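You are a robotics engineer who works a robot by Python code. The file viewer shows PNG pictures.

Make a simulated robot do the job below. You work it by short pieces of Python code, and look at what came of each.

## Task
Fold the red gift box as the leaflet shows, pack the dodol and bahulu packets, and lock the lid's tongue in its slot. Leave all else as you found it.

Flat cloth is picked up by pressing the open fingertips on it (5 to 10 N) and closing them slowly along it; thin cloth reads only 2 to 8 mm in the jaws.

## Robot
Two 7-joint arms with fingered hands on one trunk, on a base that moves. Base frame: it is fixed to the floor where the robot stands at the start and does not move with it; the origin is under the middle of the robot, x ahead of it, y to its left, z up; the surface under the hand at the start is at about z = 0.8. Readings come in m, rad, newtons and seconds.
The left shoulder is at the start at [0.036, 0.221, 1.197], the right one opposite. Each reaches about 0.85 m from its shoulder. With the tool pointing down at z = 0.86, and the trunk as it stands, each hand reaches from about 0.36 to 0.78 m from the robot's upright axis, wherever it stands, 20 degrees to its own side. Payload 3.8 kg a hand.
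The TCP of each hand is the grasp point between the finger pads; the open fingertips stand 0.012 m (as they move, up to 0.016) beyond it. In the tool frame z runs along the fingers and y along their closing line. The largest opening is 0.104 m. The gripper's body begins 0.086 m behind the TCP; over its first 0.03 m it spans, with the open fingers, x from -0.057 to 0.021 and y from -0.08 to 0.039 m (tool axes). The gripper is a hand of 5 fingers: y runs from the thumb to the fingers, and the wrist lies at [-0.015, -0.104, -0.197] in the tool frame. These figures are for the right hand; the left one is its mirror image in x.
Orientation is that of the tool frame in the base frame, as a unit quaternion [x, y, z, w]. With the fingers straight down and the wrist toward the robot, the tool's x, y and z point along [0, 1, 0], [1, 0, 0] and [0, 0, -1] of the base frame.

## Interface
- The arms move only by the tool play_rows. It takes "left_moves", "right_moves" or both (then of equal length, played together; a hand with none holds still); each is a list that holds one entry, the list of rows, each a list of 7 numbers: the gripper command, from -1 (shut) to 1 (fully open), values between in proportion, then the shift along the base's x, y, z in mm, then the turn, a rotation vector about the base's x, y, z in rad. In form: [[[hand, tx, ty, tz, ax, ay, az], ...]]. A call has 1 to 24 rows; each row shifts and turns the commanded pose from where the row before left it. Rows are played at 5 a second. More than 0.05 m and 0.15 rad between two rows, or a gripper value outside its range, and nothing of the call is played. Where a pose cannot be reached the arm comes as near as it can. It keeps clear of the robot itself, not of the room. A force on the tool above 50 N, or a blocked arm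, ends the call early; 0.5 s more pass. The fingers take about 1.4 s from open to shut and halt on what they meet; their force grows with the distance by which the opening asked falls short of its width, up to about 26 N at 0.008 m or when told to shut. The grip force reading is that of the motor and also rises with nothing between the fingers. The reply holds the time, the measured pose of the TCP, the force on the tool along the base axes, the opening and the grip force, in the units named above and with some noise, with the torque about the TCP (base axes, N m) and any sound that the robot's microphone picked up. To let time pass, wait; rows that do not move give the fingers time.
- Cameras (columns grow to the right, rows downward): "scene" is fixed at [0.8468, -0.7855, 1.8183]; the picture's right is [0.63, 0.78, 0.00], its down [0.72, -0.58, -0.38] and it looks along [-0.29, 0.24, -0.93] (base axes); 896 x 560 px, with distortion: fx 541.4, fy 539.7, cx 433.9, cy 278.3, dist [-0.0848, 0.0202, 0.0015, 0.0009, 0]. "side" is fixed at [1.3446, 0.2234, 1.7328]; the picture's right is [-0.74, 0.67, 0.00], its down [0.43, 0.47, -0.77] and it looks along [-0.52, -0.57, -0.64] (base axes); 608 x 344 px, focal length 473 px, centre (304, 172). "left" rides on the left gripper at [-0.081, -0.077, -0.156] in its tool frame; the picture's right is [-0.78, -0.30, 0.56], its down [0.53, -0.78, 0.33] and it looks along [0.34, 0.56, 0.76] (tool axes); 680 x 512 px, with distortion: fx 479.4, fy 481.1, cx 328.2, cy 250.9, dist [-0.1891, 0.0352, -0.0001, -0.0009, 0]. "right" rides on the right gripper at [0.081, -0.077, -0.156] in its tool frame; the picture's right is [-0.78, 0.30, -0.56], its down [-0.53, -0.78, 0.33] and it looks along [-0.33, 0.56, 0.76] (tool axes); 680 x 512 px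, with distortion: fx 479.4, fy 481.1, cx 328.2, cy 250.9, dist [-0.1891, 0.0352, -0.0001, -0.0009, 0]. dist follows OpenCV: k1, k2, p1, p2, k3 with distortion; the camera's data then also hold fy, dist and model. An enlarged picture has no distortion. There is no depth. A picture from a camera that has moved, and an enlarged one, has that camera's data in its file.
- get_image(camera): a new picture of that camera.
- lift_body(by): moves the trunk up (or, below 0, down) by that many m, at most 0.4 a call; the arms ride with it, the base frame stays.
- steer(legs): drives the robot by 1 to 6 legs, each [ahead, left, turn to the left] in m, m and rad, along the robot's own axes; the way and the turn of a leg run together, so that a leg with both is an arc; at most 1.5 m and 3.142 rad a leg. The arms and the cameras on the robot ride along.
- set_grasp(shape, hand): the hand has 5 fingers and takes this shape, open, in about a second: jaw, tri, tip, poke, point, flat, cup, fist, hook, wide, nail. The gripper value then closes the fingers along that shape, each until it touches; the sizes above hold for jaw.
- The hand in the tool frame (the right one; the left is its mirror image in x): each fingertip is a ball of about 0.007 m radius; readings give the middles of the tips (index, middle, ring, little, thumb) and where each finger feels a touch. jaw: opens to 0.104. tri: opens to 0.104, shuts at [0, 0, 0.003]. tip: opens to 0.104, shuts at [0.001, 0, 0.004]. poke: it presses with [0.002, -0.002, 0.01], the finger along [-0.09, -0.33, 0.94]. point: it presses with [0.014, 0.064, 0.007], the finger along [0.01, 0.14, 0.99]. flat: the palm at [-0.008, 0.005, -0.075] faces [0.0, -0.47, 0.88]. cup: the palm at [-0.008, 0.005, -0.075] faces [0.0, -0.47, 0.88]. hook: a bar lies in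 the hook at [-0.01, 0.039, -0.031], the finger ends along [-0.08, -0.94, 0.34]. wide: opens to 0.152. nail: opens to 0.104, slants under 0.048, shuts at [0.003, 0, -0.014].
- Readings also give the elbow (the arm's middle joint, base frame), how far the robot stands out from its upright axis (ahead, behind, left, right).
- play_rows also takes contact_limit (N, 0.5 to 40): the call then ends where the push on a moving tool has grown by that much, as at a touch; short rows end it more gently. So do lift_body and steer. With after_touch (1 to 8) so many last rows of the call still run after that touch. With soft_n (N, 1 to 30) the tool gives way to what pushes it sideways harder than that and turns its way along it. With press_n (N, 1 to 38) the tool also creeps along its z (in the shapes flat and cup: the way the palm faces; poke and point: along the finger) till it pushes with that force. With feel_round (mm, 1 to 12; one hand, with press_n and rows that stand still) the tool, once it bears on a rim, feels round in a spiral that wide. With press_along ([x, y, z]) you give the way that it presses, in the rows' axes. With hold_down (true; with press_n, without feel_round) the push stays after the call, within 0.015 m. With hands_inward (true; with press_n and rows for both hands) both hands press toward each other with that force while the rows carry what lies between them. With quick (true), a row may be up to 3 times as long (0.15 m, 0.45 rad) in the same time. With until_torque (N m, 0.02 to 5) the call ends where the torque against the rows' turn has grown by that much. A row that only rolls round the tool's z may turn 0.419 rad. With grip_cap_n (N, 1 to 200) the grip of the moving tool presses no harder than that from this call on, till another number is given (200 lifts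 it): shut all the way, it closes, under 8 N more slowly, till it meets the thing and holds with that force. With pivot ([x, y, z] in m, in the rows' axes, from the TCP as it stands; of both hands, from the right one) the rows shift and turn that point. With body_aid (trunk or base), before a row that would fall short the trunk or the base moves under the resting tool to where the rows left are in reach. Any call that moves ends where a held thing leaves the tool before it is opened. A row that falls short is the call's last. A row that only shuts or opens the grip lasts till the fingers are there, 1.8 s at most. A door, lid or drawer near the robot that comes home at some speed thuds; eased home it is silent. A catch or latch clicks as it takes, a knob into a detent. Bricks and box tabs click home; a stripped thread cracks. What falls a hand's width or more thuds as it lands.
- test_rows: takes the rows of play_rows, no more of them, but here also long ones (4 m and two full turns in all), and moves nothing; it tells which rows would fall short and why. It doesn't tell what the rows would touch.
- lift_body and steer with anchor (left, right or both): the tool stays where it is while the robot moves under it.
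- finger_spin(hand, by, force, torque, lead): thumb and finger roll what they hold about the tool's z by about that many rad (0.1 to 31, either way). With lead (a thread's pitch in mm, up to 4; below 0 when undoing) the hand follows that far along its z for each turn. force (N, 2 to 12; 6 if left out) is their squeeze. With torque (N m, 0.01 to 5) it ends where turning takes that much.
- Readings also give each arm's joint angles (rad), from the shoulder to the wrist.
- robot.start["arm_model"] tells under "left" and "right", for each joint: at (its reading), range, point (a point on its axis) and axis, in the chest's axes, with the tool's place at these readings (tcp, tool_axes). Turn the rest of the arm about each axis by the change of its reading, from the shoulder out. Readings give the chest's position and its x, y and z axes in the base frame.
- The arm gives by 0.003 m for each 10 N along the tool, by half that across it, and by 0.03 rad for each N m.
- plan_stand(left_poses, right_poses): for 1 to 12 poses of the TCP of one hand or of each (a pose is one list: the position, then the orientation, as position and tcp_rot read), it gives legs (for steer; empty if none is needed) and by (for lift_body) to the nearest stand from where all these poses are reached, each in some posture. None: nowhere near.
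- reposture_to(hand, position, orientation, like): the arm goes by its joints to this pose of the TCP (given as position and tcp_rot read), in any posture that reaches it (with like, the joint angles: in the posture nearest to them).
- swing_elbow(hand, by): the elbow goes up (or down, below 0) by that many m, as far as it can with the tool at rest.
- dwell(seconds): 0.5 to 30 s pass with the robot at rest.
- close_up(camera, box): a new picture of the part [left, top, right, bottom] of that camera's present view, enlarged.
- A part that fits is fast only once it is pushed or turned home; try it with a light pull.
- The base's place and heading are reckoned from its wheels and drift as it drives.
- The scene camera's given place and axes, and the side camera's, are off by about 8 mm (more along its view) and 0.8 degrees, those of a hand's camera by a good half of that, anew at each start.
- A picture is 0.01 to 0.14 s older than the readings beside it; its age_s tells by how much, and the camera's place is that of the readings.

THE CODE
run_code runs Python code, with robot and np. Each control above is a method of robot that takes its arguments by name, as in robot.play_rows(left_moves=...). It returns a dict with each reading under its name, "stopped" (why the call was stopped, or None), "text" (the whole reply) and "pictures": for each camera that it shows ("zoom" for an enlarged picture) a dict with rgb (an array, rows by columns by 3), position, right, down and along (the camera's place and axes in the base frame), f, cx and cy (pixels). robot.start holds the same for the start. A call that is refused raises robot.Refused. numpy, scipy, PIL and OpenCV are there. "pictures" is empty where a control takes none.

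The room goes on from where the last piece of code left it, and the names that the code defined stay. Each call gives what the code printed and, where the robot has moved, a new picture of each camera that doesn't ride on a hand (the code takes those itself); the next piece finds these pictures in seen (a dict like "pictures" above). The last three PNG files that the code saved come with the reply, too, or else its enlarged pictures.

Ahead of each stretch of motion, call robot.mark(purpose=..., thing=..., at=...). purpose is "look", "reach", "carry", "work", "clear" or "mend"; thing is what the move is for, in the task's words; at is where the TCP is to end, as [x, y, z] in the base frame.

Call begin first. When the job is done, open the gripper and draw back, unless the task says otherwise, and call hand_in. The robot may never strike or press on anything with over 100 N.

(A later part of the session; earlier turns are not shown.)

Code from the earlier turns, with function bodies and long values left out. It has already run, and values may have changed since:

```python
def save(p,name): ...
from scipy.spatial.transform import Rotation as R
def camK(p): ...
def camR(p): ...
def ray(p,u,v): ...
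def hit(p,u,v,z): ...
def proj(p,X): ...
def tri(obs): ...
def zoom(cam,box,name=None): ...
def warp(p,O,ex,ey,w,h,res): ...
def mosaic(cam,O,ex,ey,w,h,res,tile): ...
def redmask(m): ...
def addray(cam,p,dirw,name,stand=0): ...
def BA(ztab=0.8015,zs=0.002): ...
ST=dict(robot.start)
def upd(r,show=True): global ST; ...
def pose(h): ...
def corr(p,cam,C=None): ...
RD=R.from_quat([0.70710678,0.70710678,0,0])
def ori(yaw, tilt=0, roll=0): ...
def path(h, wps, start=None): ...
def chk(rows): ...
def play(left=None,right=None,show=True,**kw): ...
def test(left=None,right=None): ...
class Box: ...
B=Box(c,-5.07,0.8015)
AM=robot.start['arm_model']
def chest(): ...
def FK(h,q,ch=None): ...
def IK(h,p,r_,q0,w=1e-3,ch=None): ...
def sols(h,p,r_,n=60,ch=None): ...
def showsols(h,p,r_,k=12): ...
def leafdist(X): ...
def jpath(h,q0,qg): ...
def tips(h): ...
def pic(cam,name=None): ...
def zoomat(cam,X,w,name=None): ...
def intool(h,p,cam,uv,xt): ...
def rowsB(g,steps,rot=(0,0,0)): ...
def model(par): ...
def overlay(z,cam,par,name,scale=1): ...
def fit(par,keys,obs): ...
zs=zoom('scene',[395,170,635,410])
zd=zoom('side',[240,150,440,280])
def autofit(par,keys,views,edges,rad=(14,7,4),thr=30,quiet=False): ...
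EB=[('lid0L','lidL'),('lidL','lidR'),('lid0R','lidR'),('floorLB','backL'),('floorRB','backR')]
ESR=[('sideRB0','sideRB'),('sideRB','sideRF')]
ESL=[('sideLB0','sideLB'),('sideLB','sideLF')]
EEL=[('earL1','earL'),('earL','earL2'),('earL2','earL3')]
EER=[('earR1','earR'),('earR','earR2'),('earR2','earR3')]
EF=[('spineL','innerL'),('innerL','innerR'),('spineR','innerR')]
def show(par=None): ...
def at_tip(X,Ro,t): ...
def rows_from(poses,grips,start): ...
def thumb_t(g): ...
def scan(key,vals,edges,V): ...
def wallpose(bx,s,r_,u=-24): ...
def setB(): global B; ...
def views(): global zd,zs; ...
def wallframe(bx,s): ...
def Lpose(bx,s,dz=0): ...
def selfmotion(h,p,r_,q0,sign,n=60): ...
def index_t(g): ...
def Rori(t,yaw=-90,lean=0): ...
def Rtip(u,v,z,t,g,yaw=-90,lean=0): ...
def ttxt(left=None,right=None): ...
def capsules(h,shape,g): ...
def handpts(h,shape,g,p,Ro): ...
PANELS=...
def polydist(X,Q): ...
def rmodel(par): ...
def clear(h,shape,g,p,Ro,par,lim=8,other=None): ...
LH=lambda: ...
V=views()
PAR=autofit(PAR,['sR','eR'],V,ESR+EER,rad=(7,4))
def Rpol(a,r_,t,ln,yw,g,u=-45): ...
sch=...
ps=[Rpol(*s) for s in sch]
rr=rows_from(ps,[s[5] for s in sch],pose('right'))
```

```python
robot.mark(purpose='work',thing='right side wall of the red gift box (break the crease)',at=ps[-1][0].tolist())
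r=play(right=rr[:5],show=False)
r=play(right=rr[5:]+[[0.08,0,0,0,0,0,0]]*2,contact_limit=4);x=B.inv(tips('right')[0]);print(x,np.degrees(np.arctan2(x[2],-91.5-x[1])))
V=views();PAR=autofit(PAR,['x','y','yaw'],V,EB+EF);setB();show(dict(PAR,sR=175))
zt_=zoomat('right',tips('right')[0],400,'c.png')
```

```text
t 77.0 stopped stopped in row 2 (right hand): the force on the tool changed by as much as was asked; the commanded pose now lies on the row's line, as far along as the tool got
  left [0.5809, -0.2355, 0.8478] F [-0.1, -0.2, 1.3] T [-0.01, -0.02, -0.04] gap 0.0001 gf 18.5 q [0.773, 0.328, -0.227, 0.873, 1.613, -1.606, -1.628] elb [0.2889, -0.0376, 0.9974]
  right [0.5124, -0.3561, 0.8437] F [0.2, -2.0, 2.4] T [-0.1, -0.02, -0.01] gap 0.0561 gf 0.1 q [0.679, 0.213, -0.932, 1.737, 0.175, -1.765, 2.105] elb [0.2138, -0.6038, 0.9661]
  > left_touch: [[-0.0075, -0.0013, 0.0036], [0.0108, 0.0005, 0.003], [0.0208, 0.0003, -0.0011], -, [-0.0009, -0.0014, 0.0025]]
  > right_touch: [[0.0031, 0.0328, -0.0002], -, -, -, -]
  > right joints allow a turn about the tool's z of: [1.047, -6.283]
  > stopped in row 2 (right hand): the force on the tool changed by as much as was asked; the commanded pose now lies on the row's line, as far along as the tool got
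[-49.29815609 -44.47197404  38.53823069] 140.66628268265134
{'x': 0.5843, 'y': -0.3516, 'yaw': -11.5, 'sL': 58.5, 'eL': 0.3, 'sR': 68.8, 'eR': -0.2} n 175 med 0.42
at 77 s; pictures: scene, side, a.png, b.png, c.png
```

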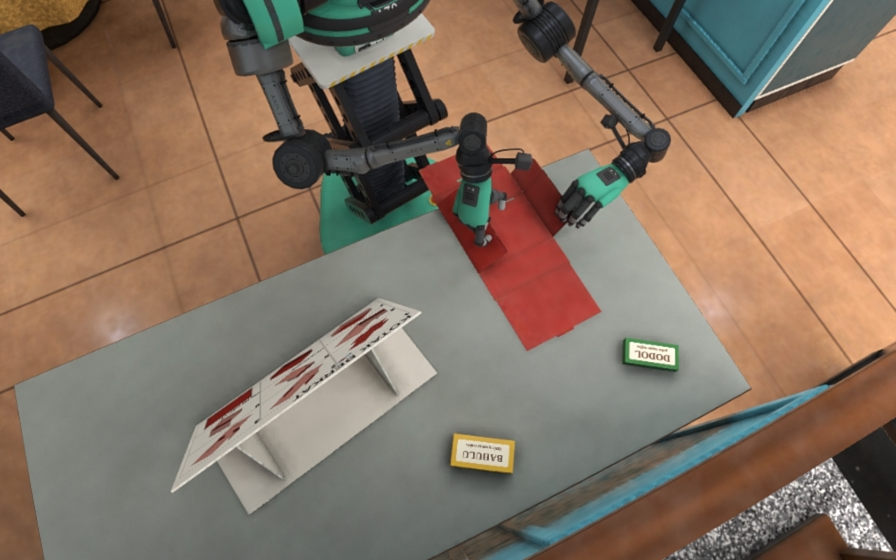

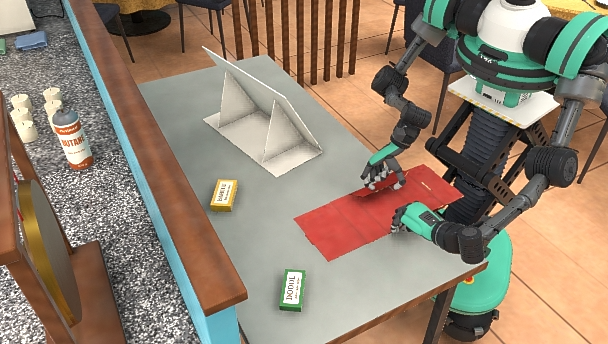

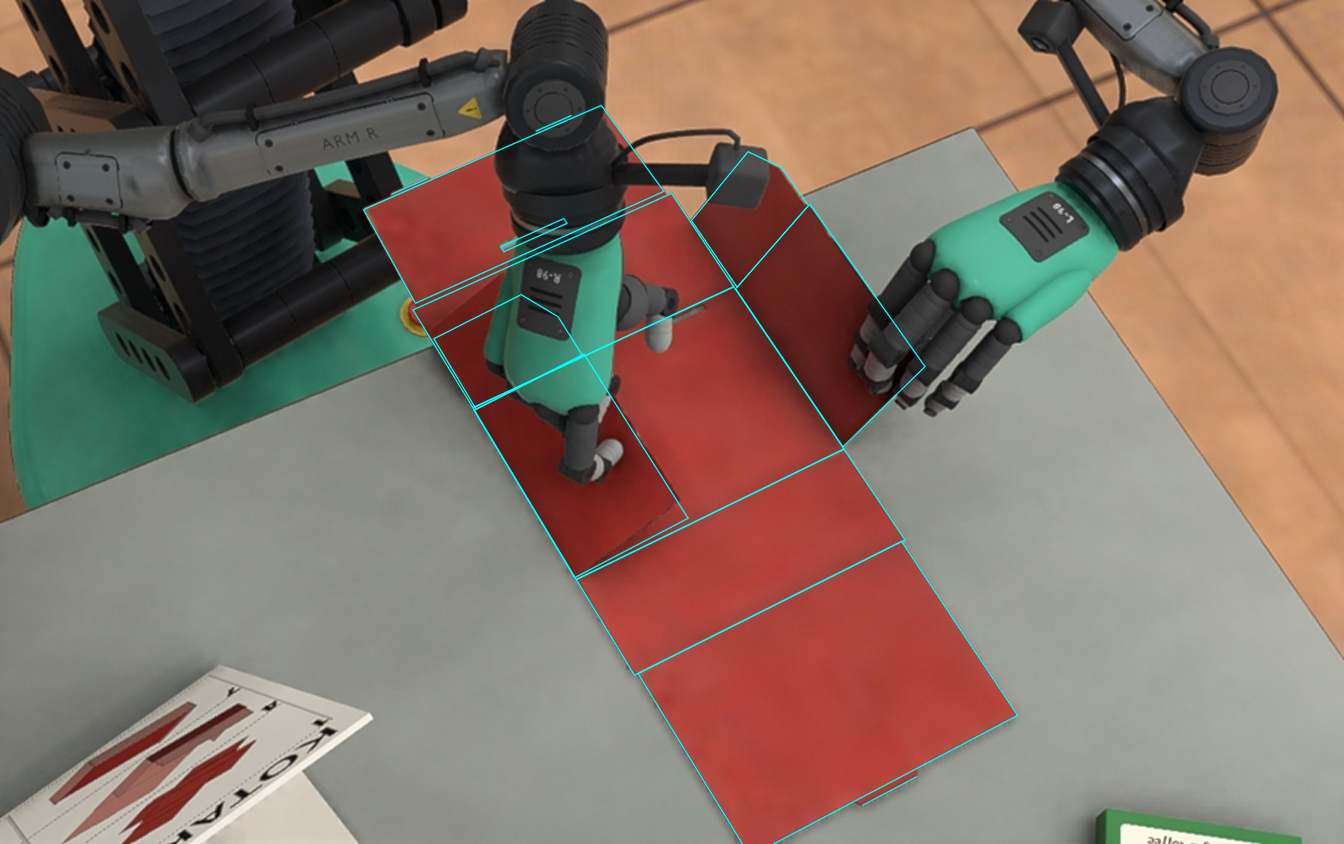

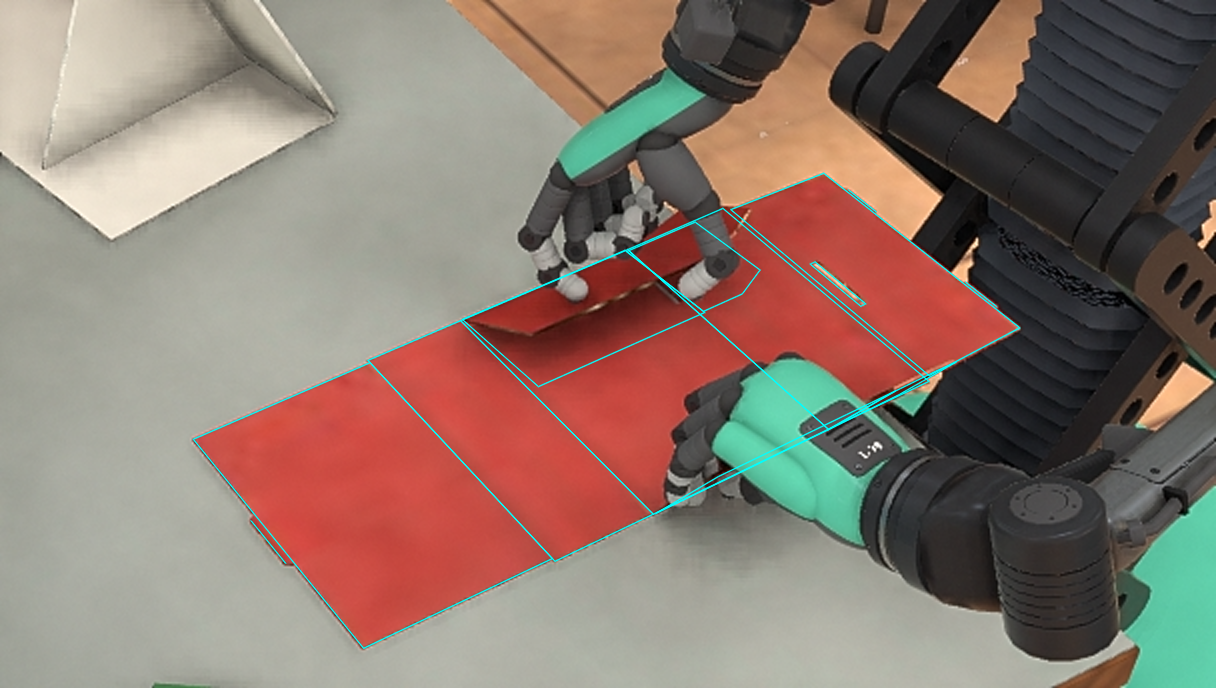

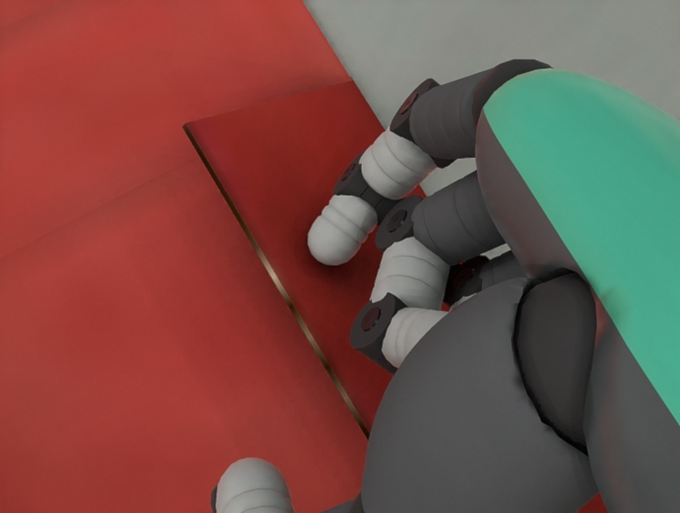

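```python
p_=fit(dict(PAR,sR=150),['sR'],[(zd,'side','sideRB',528/2,335/2),(zt_,'right','sideRB',184,126)])
sch=[(128,63,-35,22,-62,0.08,-52),(110,66,-35,22,-60,0.08,-55),(92,69,-34,22,-56,0.08,-58),(74,73,-32,22,-52,0.08,-61),(58,77,-30,22,-48,0.08,-64),(46,82,-28,22,-44,0.08,-68)]
ps=[Rpol(*s) for s in sch]
for s,(p_,r_) in zip(sch,ps): print(s[0],clear('right','nail',s[5],p_,r_,dict(PAR,sR=max(s[0]+8.5,73)),other=LH()))
rr=rows_from(ps,[s[5] for s in sch],pose('right'));t_=ttxt(right=rr);print(chk(rr),t_)
robot.mark(purpose='clear',thing='right side wall of the red gift box',at=ps[-1][0].tolist())
if 'short' not in t_:
    r=play(right=rr)
    V=views();PAR=autofit(PAR,['x','y','yaw'],V,EB+EF);PAR=autofit(PAR,['sL','eL'],V,ESL+EEL);setB()
    PAR['sR']=scan('sR',np.arange(50,100,1.5),ESR+EER,V);PAR=autofit(PAR,['sR','eR'],V,ESR+EER,rad=(7,4));show()
```

```text
{'x': 0.5843, 'y': -0.3516, 'yaw': -11.5, 'sL': 58.5, 'eL': 0.3, 'sR': 148.0, 'eR': -0.2} res [2.3 2.3]
128 idx0-sideR:1
110 idx0-sideR:2
92 idx0-sideR:2
74 idx0-sideR:3
58 
46 thb0-sideR:-1 thb0-earR:-0
(6, np.float64(24.0), np.float64(0.078)) every row is in reach
t 79.0 stopped None
  left [0.5808, -0.2356, 0.8479] F [-0.4, 0.7, 1.0] T [-0.01, 0.05, 0.0] gap 0.0001 gf 18.3 q [0.773, 0.328, -0.227, 0.873, 1.614, -1.606, -1.627] elb [0.2889, -0.0376, 0.9974]
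  right [0.4653, -0.4584, 0.8605] F [0.5, 0.0, 0.0] T [-0.02, -0.01, -0.03] gap 0.0561 gf 0.1 q [0.585, 0.564, -0.857, 2.079, 0.276, -1.765, 1.803] elb [0.1683, -0.6975, 0.9776]
  > left_touch: [[-0.0069, -0.0011, 0.0045], [0.0094, 0.0003, 0.003], [0.0203, -0.0008, -0.001], -, [-0.0013, -0.0022, 0.0026]]
  > right joints allow a turn about the tool's z of: [1.047, -1.571]
{'x': 0.5842, 'y': -0.3517, 'yaw': -11.5, 'sL': 58.5, 'eL': 0.3, 'sR': 68.8, 'eR': -0.2} n 167 med 0.29
{'x': 0.5842, 'y': -0.3517, 'yaw': -11.5, 'sL': 60.4, 'eL': -1.2, 'sR': 68.8, 'eR': -0.2} n 83 med 0.47
{'x': 0.5842, 'y': -0.3517, 'yaw': -11.5, 'sL': 60.4, 'eL': -1.2, 'sR': 71.9, 'eR': 0.4} n 74 med 0.48
at 79 s; pictures: scene, side, a.png, b.png
```

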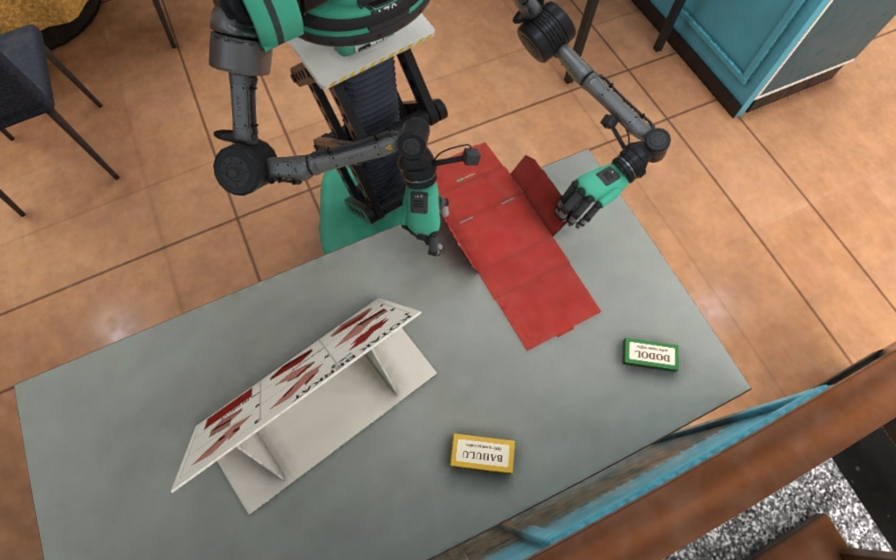

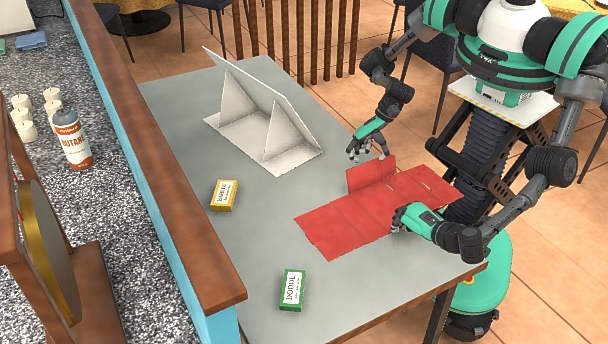

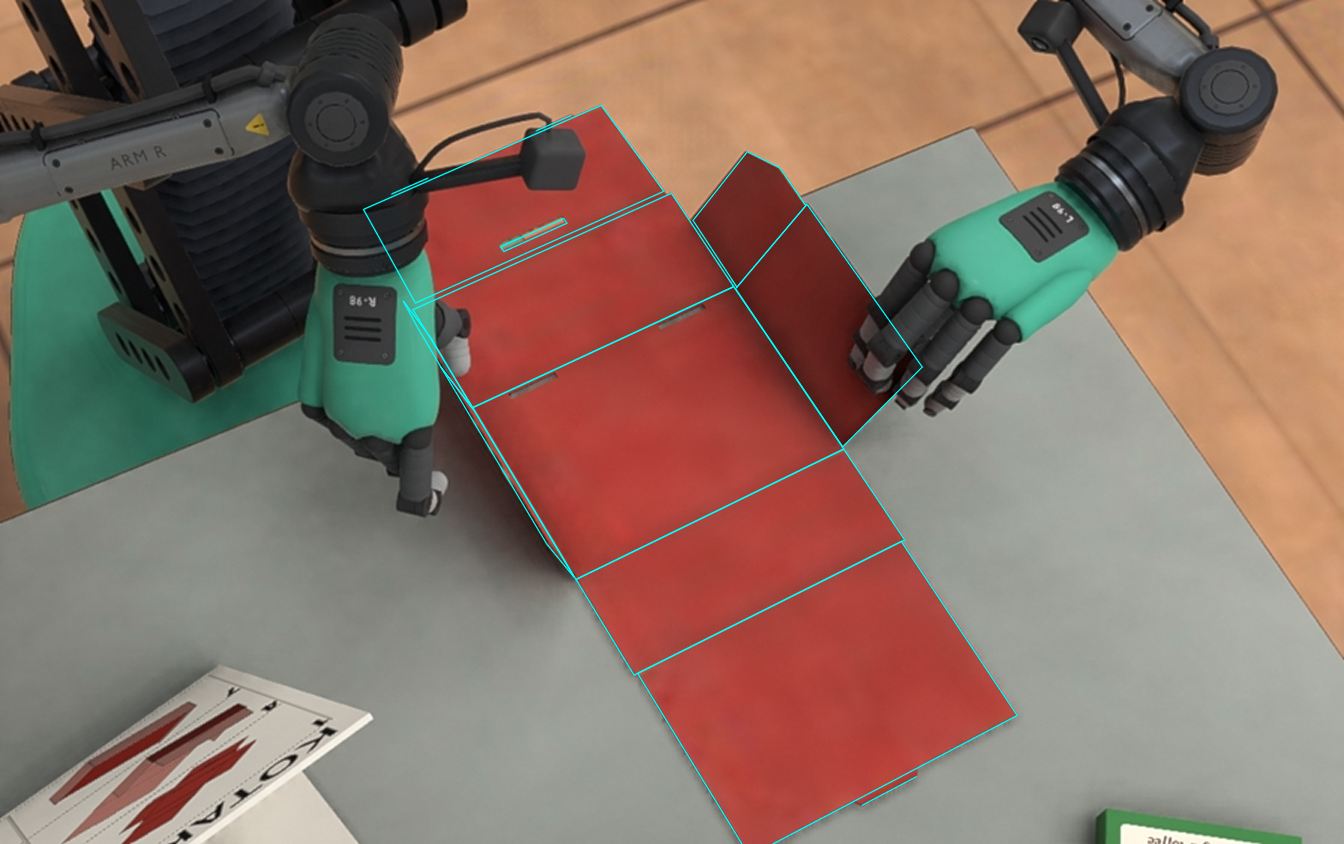

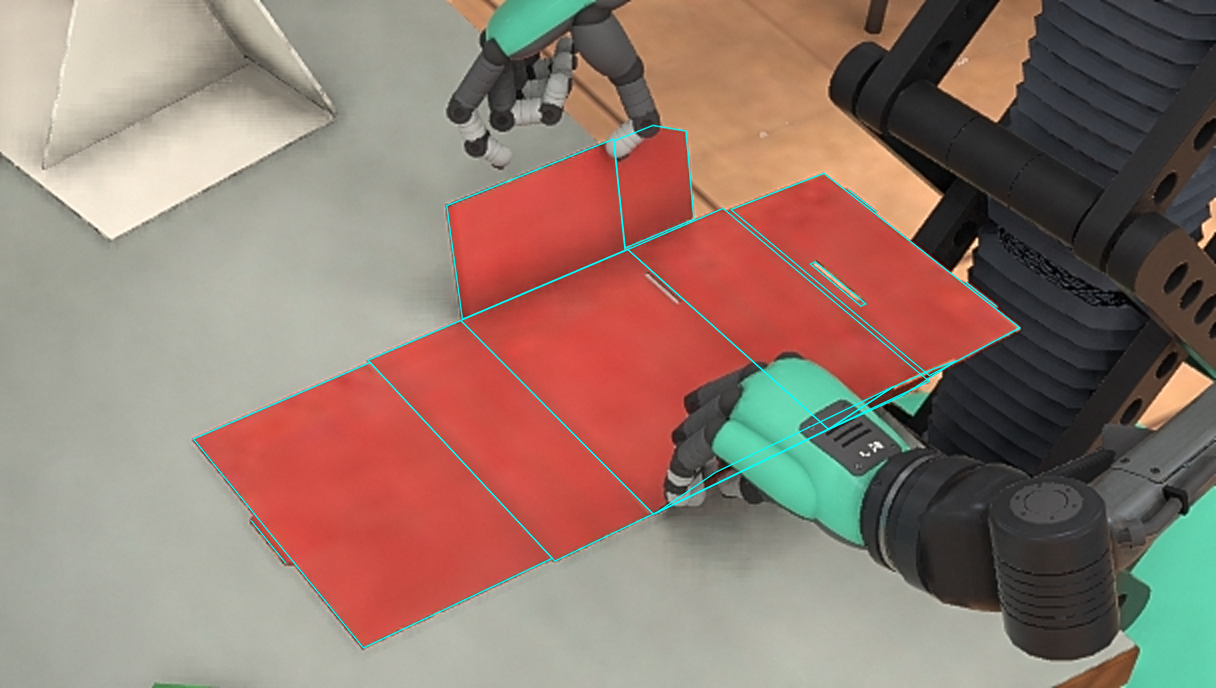

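```python
PAR.update(sL=59.5,eL=0,eR=0);eu,ev=B.ax()
def O3(yaw,pitch,roll): return R.from_euler('z',B.yaw+yaw,degrees=True)*R.from_euler('y',-pitch,degrees=True)*R.from_euler('x',roll,degrees=True)*RD
def thumb_t(g): return np.array([0,np.interp(g,[-1,-0.4,0.08,1],[-0.008,-0.0232,-0.0353,-0.0592]),np.interp(g,[-0.4,0.08,1],[-0.0153,-0.0094,0.002])])
def earpt(S,s,e,d,w,off=9):
    sg=1 if S=='L' else -1;a=np.radians(s);e=np.radians(e)
    dv=np.array([0,sg*np.cos(a),np.sin(a)]);n=np.array([0,-sg*np.sin(a),np.cos(a)]);U=np.array([1.,0,0])
    return np.array([-124.5,sg*91.5,0])+d*dv+w*(-U*np.cos(e)+n*np.sin(e))-off*(n*np.cos(e)+U*np.sin(e))
def dig(X,Ro,t): return at_tip(B(*X),Ro,t),Ro
def armcheck(h,ps):
    q=ST[h+'_joint angles'];lo,hi=np.array(AM[h]['range']).T;o=[]
    for p_,r_ in ps:
        q,e=IK(h,p_,r_,q);o.append((round(float(np.minimum(q-lo,hi-q).min()),2),round(e,3)))
    return o,q.round(2)
opts={'idx45':(index_t(1),1,(45,-5,10)),'idx70':(index_t(1),1,(70,-15,0)),'idx25':(index_t(1),1,(25,-10,10)),'thb-40':(thumb_t(1),1,(-40,15,25)),'thb-20':(thumb_t(1),1,(-20,25,20))}
for k,(t,g,o) in opts.items():
    Ro=O3(*o);print(k)
    ps=[dig(earpt('L',59.5,e,58,38,off),Ro,t) for e,off in((0,20),(0,9),(35,9),(70,9),(102,9))]
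    for e,(p_,r_) in zip((0,0,35,70,102),ps): print('   ',e,clear('right','nail',g,p_,r_,dict(PAR,eL=e),lim=5,other=LH()))
    up=(ps[0][0]+np.array([0,0,0.06]),Ro)
    print('  ',ttxt(right=rows_from([(pose('right')[0]+np.array([0,0,0.05]),pose('right')[1]),up]+ps,[g]*7,pose('right'))),armcheck('right',[up]+ps))
```

```text
idx45
    0 idx0-earL:3 idx1-earL:-0
    0 idx0-earL:-7 idx1-earL:-8
    35 idx0-earL:-5 idx1-earL:-6
    70 idx0-earL:-1 idx1-earL:-2
    102 idx0-earL:1 idx1-earL:2
   every row is in reach ([(0.58, np.float64(0.0)), (0.66, np.float64(0.0)), (0.62, np.float64(0.0)), (0.55, np.float64(0.0)), (0.54, np.float64(0.0)), (0.58, np.float64(0.0))], array([ 0.9 ,  0.41, -1.17,  1.93,  0.72, -1.28,  0.69]))
idx70
    0 
    0 idx0-earL:-3 idx1-earL:-4
    35 idx0-earL:-1 idx1-earL:-2
    70 idx0-earL:0 idx1-earL:0
    102 idx0-earL:1 idx1-earL:3
   every row is in reach ([(0.51, np.float64(0.0)), (0.56, np.float64(0.0)), (0.59, np.float64(0.0)), (0.59, np.float64(0.0)), (0.58, np.float64(0.0)), (0.59, np.float64(0.0))], array([ 1.08,  0.3 , -1.21,  1.72,  0.98, -1.42,  0.14]))
idx25
    0 idx0-earL:3 idx1-earL:1
    0 idx0-earL:-7 idx1-earL:-8
    35 idx0-earL:-5 idx1-earL:-6
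    70 idx0-earL:-2 idx1-earL:-3
    102 idx0-earL:1 idx1-earL:1
   every row is in reach ([(0.36, np.float64(0.0)), (0.5, np.float64(0.0)), (0.48, np.float64(0.0)), (0.45, np.float64(0.0)), (0.45, np.float64(0.0)), (0.47, np.float64(0.0))], array([ 0.87,  0.26, -1.16,  1.91,  0.54, -1.53,  1.06]))
thb-40
    0 thb0-earL:2 thb1-earL:-0
    0 thb0-earL:-7 thb1-earL:-1
    35 thb0-earL:-2 thb1-earL:1
    70 thb0-earL:0
    102 thb0-earL:0
   every row is in reach ([(0.02, np.float64(0.0)), (0.13, np.float64(0.0)), (0.11, np.float64(0.0)), (0.08, np.float64(0.0)), (0.09, np.float64(0.0)), (0.13, np.float64(0.0))], array([ 0.83,  0.03, -1.33,  1.65, -0.29, -1.88,  2.04]))
thb-20
    0 thb0-earL:1 thb1-earL:-1
    0 thb0-earL:-7 thb1-earL:-1
    35 thb0-earL:-2 thb1-earL:1
    70 thb0-earL:0
    102 thb0-earL:0
   every row is in reach ([(0.2, np.float64(0.0)), (0.29, np.float64(0.0)), (0.28, np.float64(0.0)), (0.25, np.float64(0.0)), (0.27, np.float64(0.0)), (0.31, np.float64(0.0))], array([ 0.9 ,  0.12, -1.44,  1.72, -0.31, -1.69,  1.85]))
at 79 s; pictures: scene, side
```

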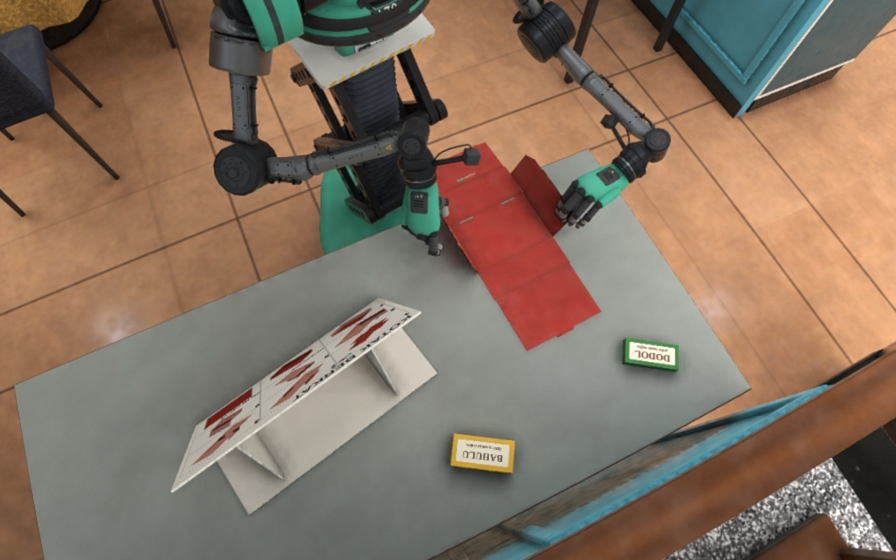

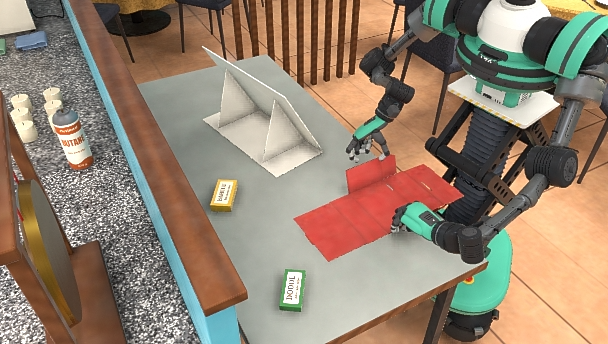

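```python
def plan(h,shape,wps,tfun,pars=None,lim=5,other=None):
    # wps: (digit point in box coords, rotation, grip, n)
    rows=path(h,[(at_tip(B(*X),Ro,tfun(g)),Ro,g,n) for X,Ro,g,n in wps]);p,r_=pose(h);k=0
    for j,w in enumerate(wps):
        for i in range(w[3]):
            row=rows[k];k+=1;p=p+np.array(row[1:4])/1000;r_=R.from_rotvec(row[4:])*r_
            par=dict(PAR)
            if pars:
                a=dict(PAR,**(pars[j-1] if j else {}));b=dict(PAR,**pars[j]);f=(i+1)/w[3];par={key:a.get(key,0)*(1-f)+b.get(key,0)*f for key in set(a)|set(b)}
            s=clear(h,shape,row[0],p,r_,par,lim,other)
            if s: print(' row',k,s)
    print(chk(rows),ttxt(**{h:rows[:24]}));return rows
OL=O3(-18,25,10);T0=B.inv(tips('right')[4]);print(T0)
wps=[((-140,-85,105),O3(-38,-12,16),0.3,2),((-190,0,100),O3(-26,12,12),0.8,4),((-203,105,68),OL,1,4),((-190,142,52),OL,1,2),(earpt('L',59.5,0,58,40,19),OL,1,1)]
pars=[{}]*5
for e,off in((22,14),(46,11),(70,9),(92,9),(108,9),(108,9)): wps.append((earpt('L',59.5,e,58,38,off),OL,1,1));pars.append(dict(eL=e))
rr=plan('right','nail',wps,thumb_t,pars,other=LH())
```

```text
[-120.8302148  -106.97109016   74.76088233]
 row 13 thb0-earL:3 thb1-earL:3
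 row 14 thb0-earL:2 thb1-earL:3
 row 15 thb0-earL:2
 row 16 thb0-earL:0
 row 17 thb0-earL:0
 row 18 thb0-earL:0
 row 19 thb0-earL:0
(19, np.float64(30.7), np.float64(0.118)) every row is in reach
at 79 s; pictures: scene, side
```

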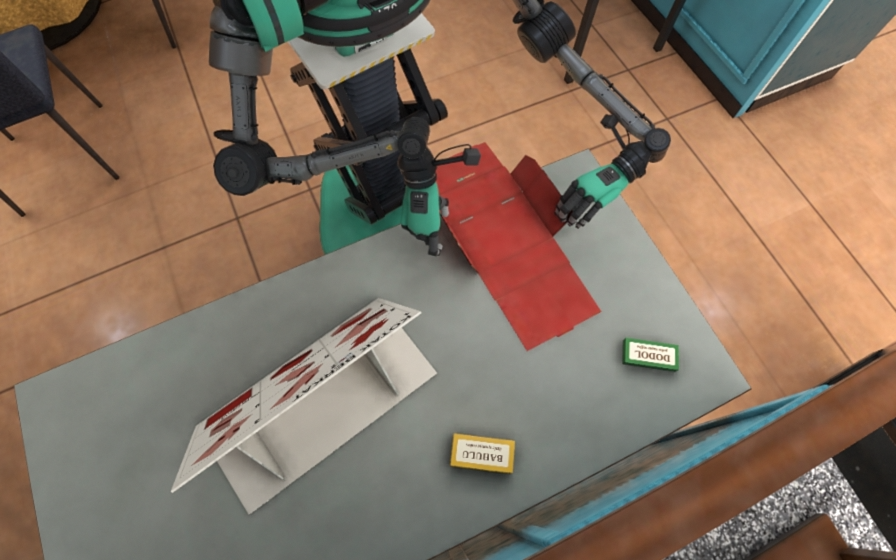

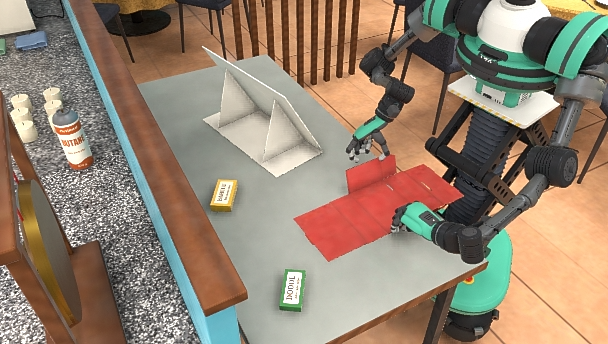

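```python
robot.mark(purpose='work',thing='left ear of the red gift box',at=at_tip(B(*wps[-1][0]),OL,thumb_t(1)).tolist())
r=play(right=rr);print(B.inv(tips('right')[4]))
V=views();PAR=autofit(PAR,['x','y','yaw'],V,EB+EF,rad=(22,10,4));PAR=autofit(PAR,['sR','eR'],V,ESR+EER);setB();show(dict(PAR,eL=108))
L5=pic('left');overlay(L5,'left',dict(PAR,eL=108),'c.png',1.3)
```

```text
t 83.3 stopped None
  left [0.5814, -0.2356, 0.8475] F [0.8, -1.4, 0.6] T [0.0, -0.03, 0.09] gap 0.0001 gf 17.8 q [0.771, 0.328, -0.227, 0.876, 1.613, -1.602, -1.625] elb [0.2911, -0.0365, 0.9989]
  right [0.5248, -0.2695, 0.8977] F [-2.3, 0.5, 0.8] T [0.01, 0.1, -0.01] gap 0.0966 gf 0.0 q [0.902, 0.007, -1.386, 1.602, -0.3, -1.785, 1.688] elb [0.2611, -0.5441, 1.0025]
  > left_touch: [[-0.007, 0.0017, 0.005], [0.009, -0.0039, 0.0022], -, -, [-0.0011, -0.0021, 0.0026]]
  > right_touch: [-, -, -, -, [-0.0013, -0.0619, 0.0059]]
  > right joints allow a turn about the tool's z of: [0.698, -4.887]
[-124.88274808   89.43514188   69.90629074]
{'x': 1.2005, 'y': -0.4123, 'yaw': -1.6, 'sL': 59.5, 'eL': 0.0, 'sR': 71.9, 'eR': 0.0} n 14 med 1.14
numpy/_core/fromnumeric.py:3860: RuntimeWarning: Mean of empty slice.
  return _methods._mean(a, axis=axis, dtype=dtype,
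numpy/_core/_methods.py:144: RuntimeWarning: invalid value encountered in scalar divide
  ret = ret.dtype.type(ret / rcount)
{'x': 1.2005, 'y': -0.4123, 'yaw': -1.6, 'sL': 59.5, 'eL': 0.0, 'sR': 71.9, 'eR': 0.0} n 0 med nan
at 84 s; pictures: scene, side, a.png, b.png, c.png
```

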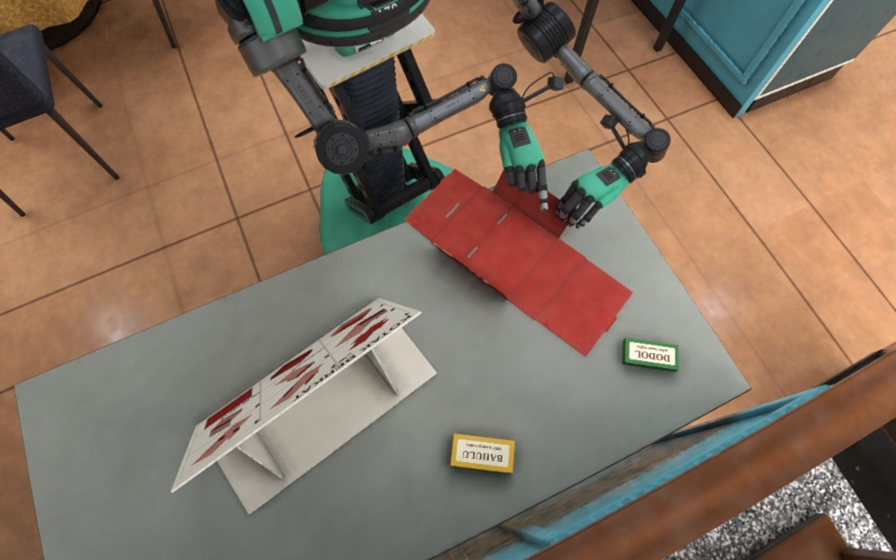

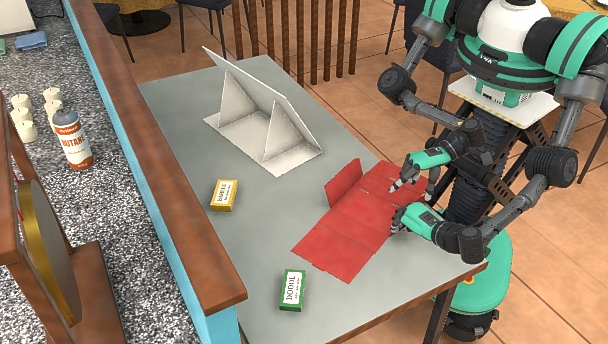

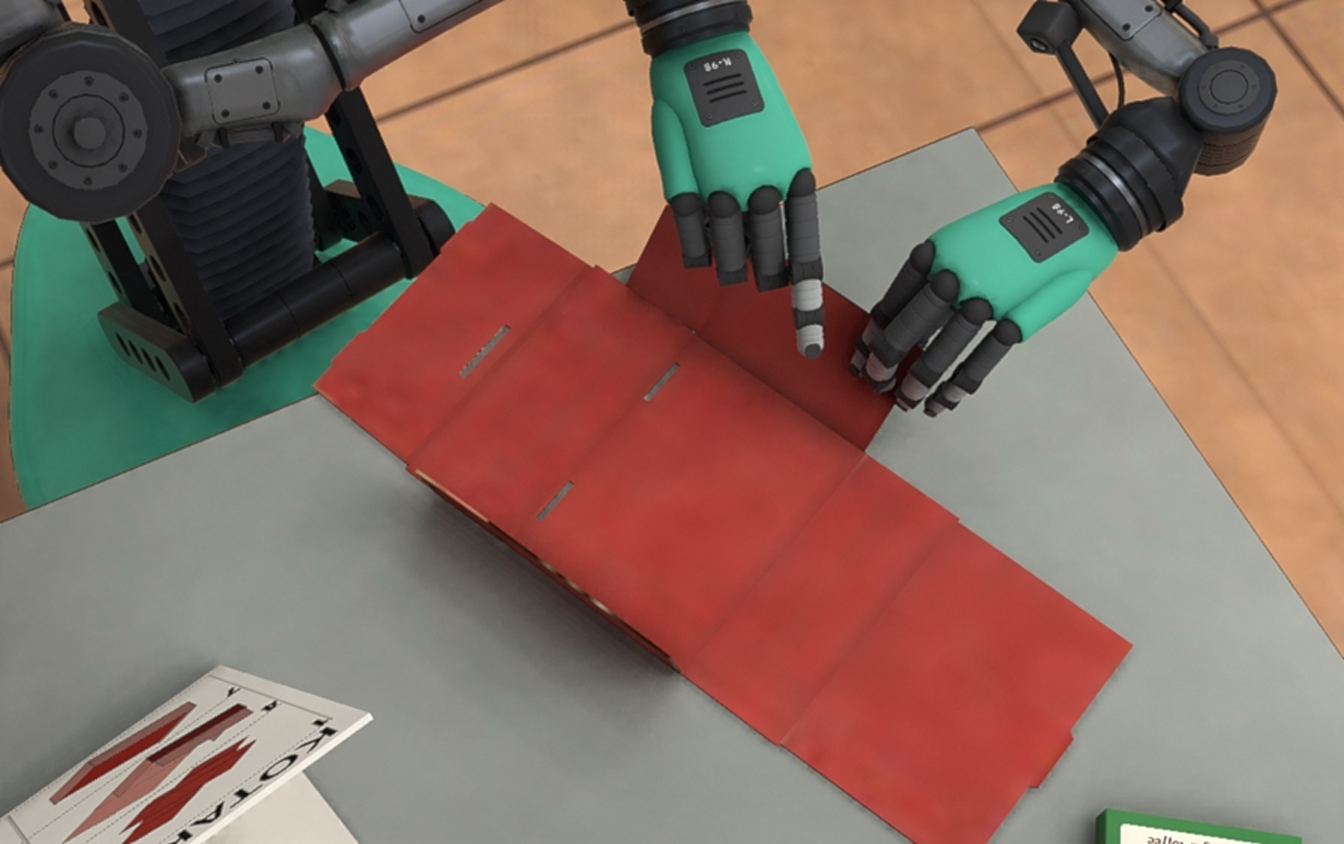

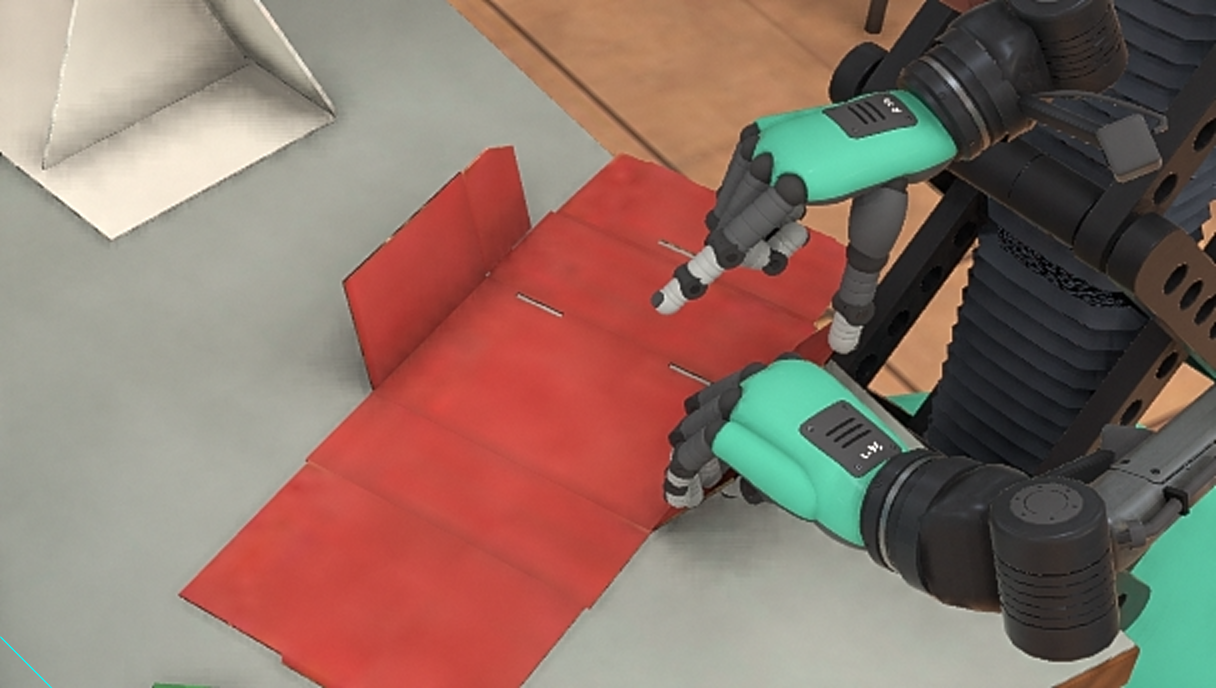

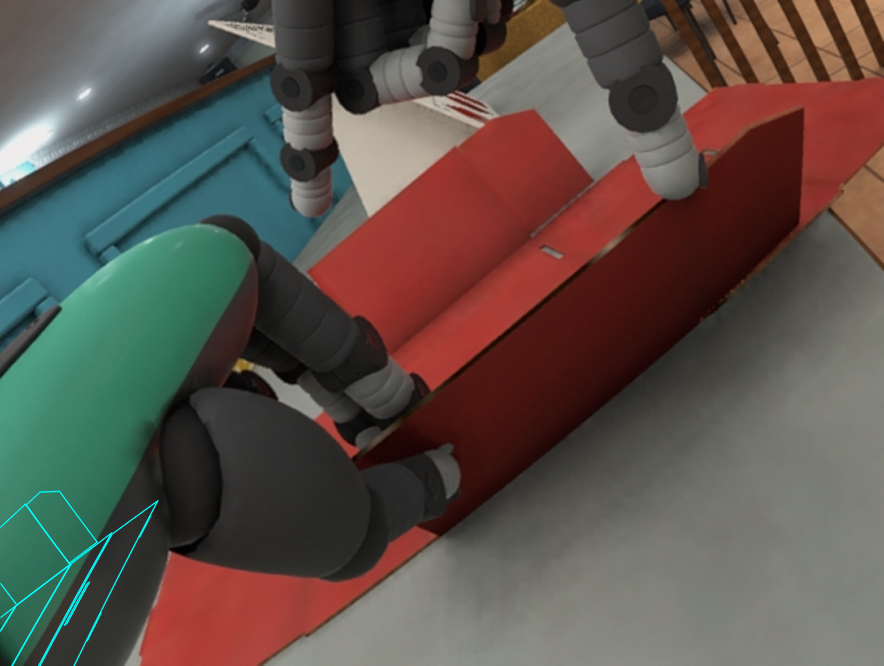

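```python
PAR=dict(x=0.6,y=-0.35,yaw=12,sL=60,sR=72,eL=10,eR=0)
PAR=fit(PAR,['x','y','yaw','sR'],[(zs,'scene','lidL',1132/1.5,645/1.5),(zs,'scene','innerL',492/1.5,203/1.5),(zs,'scene','innerR',313/1.5,386/1.5),(zd,'side','lidR',90,297.5),(zd,'side','sideRB',172,142)])
setB();V=views();PAR=autofit(PAR,['x','y','yaw'],V,EB+EF);PAR=autofit(PAR,['sR','eR'],V,ESR+EER);setB()
PAR=fit(PAR,['sL','eL'],[(L5,'left','earL',803/1.3,108/1.3),(L5,'left','earL2',752/1.3,127/1.3),(L5,'left','earL1',800/1.3,225/1.3),(L5,'left','sideLB',355/1.3,460/1.3)])
show();overlay(L5,'left',PAR,'c.png',1.3)
print(B.inv(tips('right')[4]),[B.inv(x).round(0) for x in tips('left')],ST['left_fingertips'])
```

```text
{'x': 0.6311, 'y': -0.343, 'yaw': 11.2, 'sL': 60, 'sR': 72.8, 'eL': 10, 'eR': 0} res [1.  0.7 0.4 0.4 1. ]
{'x': 0.6306, 'y': -0.3438, 'yaw': 11.1, 'sL': 60.0, 'sR': 72.8, 'eL': 10.0, 'eR': 0.0} n 174 med 0.32
{'x': 0.6306, 'y': -0.3438, 'yaw': 11.1, 'sL': 60.0, 'sR': 69.1, 'eL': 10.0, 'eR': -0.4} n 119 med 0.58
{'x': 0.6306, 'y': -0.3438, 'yaw': 11.1, 'sL': 58.9, 'sR': 69.1, 'eL': -0.6, 'eR': -0.4} res [1.8 1.3 2.2 9.1]
[-127.9909023   131.79012898   69.90629074] [array([-32., 112.,  44.]), array([-15., 111.,  46.]), array([  3., 110.,  45.]), array([ 18., 110.,  57.]), array([-25., 122.,  40.])] [[-0.0062, 0.0049, 0.0055], [0.0098, 0.0031, 0.0022], [0.0279, -0.0009, 0.0009], [0.0423, 0.0018, -0.0119], [-0.0029, -0.0066, 0.003]]
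at 84 s; pictures: a.png, b.png, c.png
```

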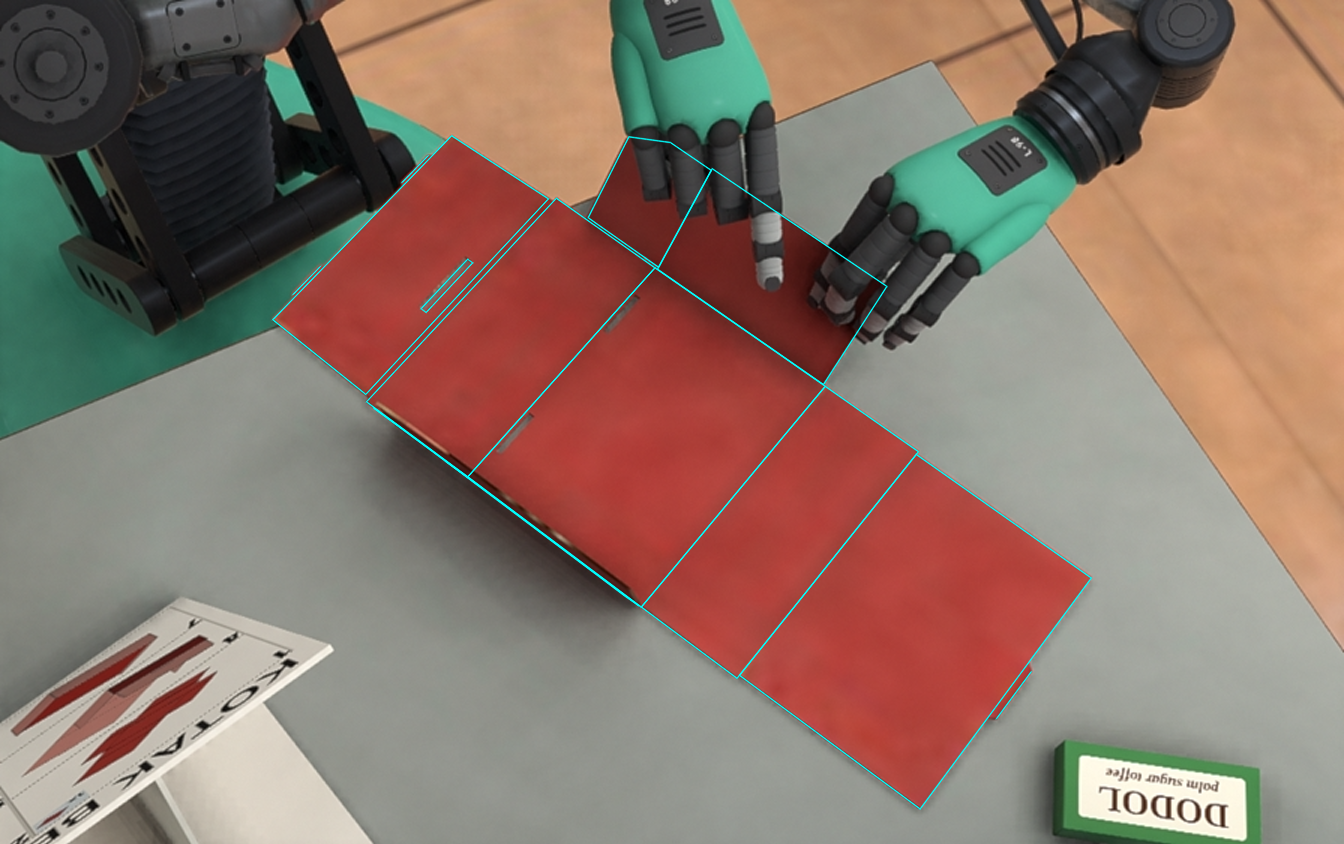

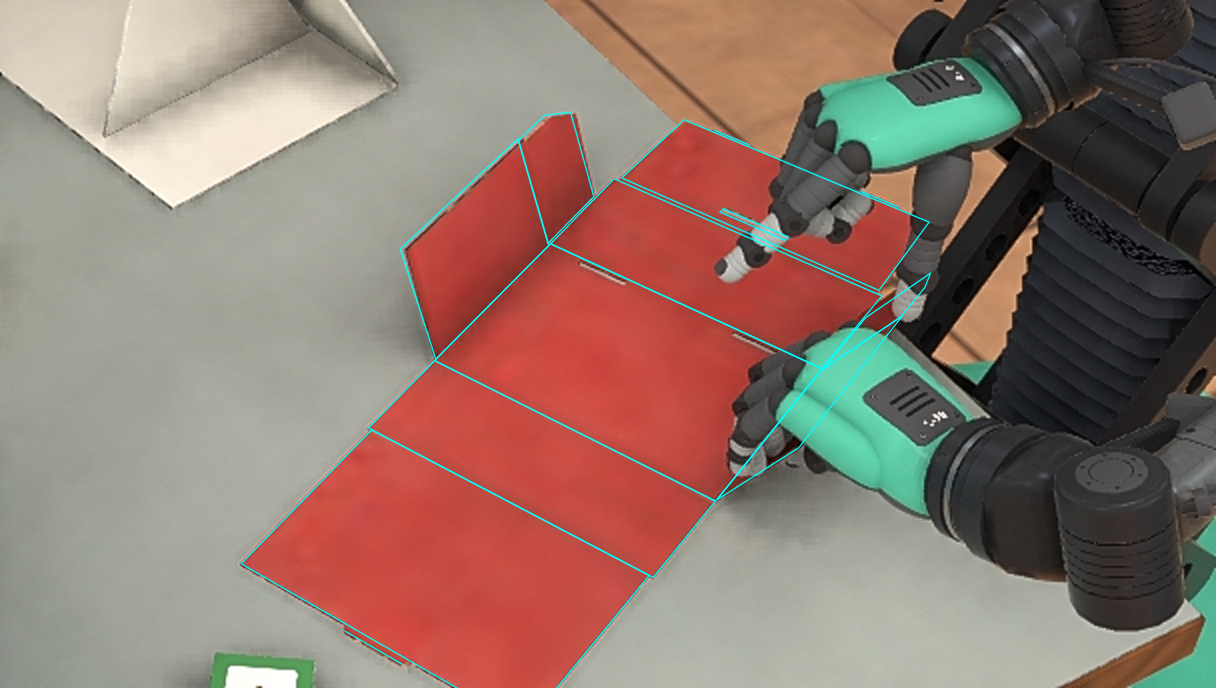

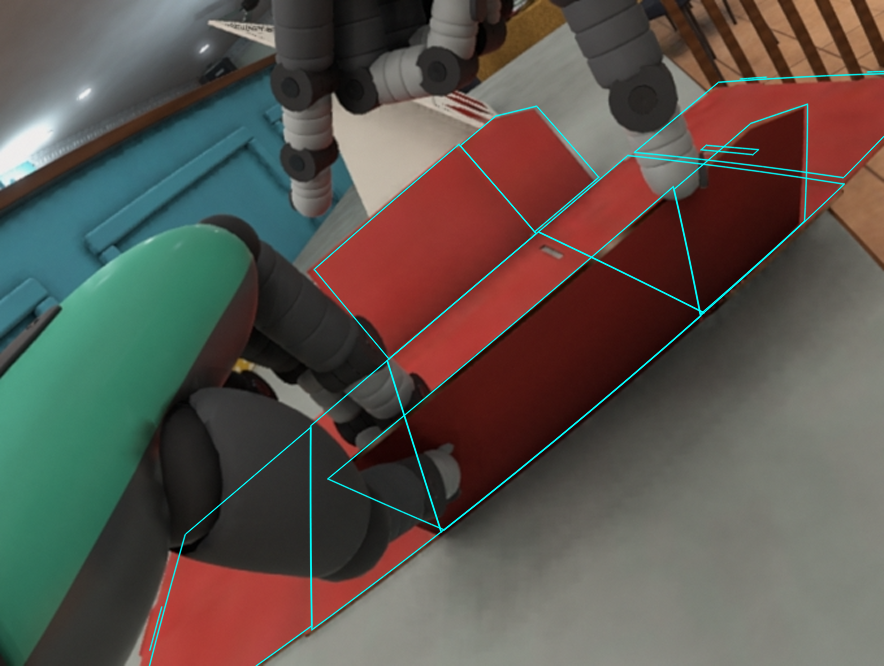

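```python
PAR.update(sL=59,eL=0,eR=0)
Bold=Box((0.5842-0.0033,-0.3517-0.0024),-11.5,0.8015);Bcur=B;B=Bold
p0,r0=pose('right');pH=B(-215,45,115);RH=O3(62,-15,0)
rr=path('right',[(p0+np.array([-0.012,0.008,0.03]),r0,1,2),(pH,RH,0.3,12)]);B=Bcur
pl,rl=pose('left');Rz=R.from_euler('z',-9,degrees=True)
ll=[[-1,0,0,0,0,0,0]]*4+path('left',[(pl+np.array([0,0,0.001]),Rz*rl,-1,5)])
print(chk(rr));t_=ttxt(ll+[[-1,0,0,0,0,0,0]]*5,rr);print(t_)
if 'short' not in t_:
    robot.mark(purpose='mend',thing='red gift box blank (turn it back)',at=pl.tolist())
    r=play(ll,rr)
    B=Bold;V=views();show(dict(PAR,x=0.5842,y=-0.3517,yaw=-11.5))
```

```text
(14, np.float64(20.7), np.float64(0.128))
every row is in reach
t 86.8 stopped None
  left [0.5813, -0.2354, 0.8478] F [0.4, -0.8, 0.5] T [0.0, 0.05, 0.0] gap 0.0001 gf 18.0 q [0.97, 0.272, -0.298, 0.548, 1.583, -1.74, -1.813] elb [0.3269, -0.0605, 1.0355]
  right [0.3789, -0.2678, 0.9181] F [0.0, -0.5, -0.3] T [-0.03, -0.03, 0.02] gap 0.071 gf 4.1 q [1.019, 0.272, -1.201, 1.969, 0.852, -1.578, 0.473] elb [0.2767, -0.6212, 1.034]
  > left_touch: [[-0.0049, -0.0001, 0.0041], [0.0097, -0.0001, 0.0032], [0.0223, -0.0009, 0.0004], -, [0.0004, -0.0023, 0.0033]]
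  > left joints allow a turn about the tool's z of: [0.0, -4.189]
  > right joints allow a turn about the tool's z of: [2.269, -2.618]
at 87 s; pictures: scene, side, a.png, b.png
```

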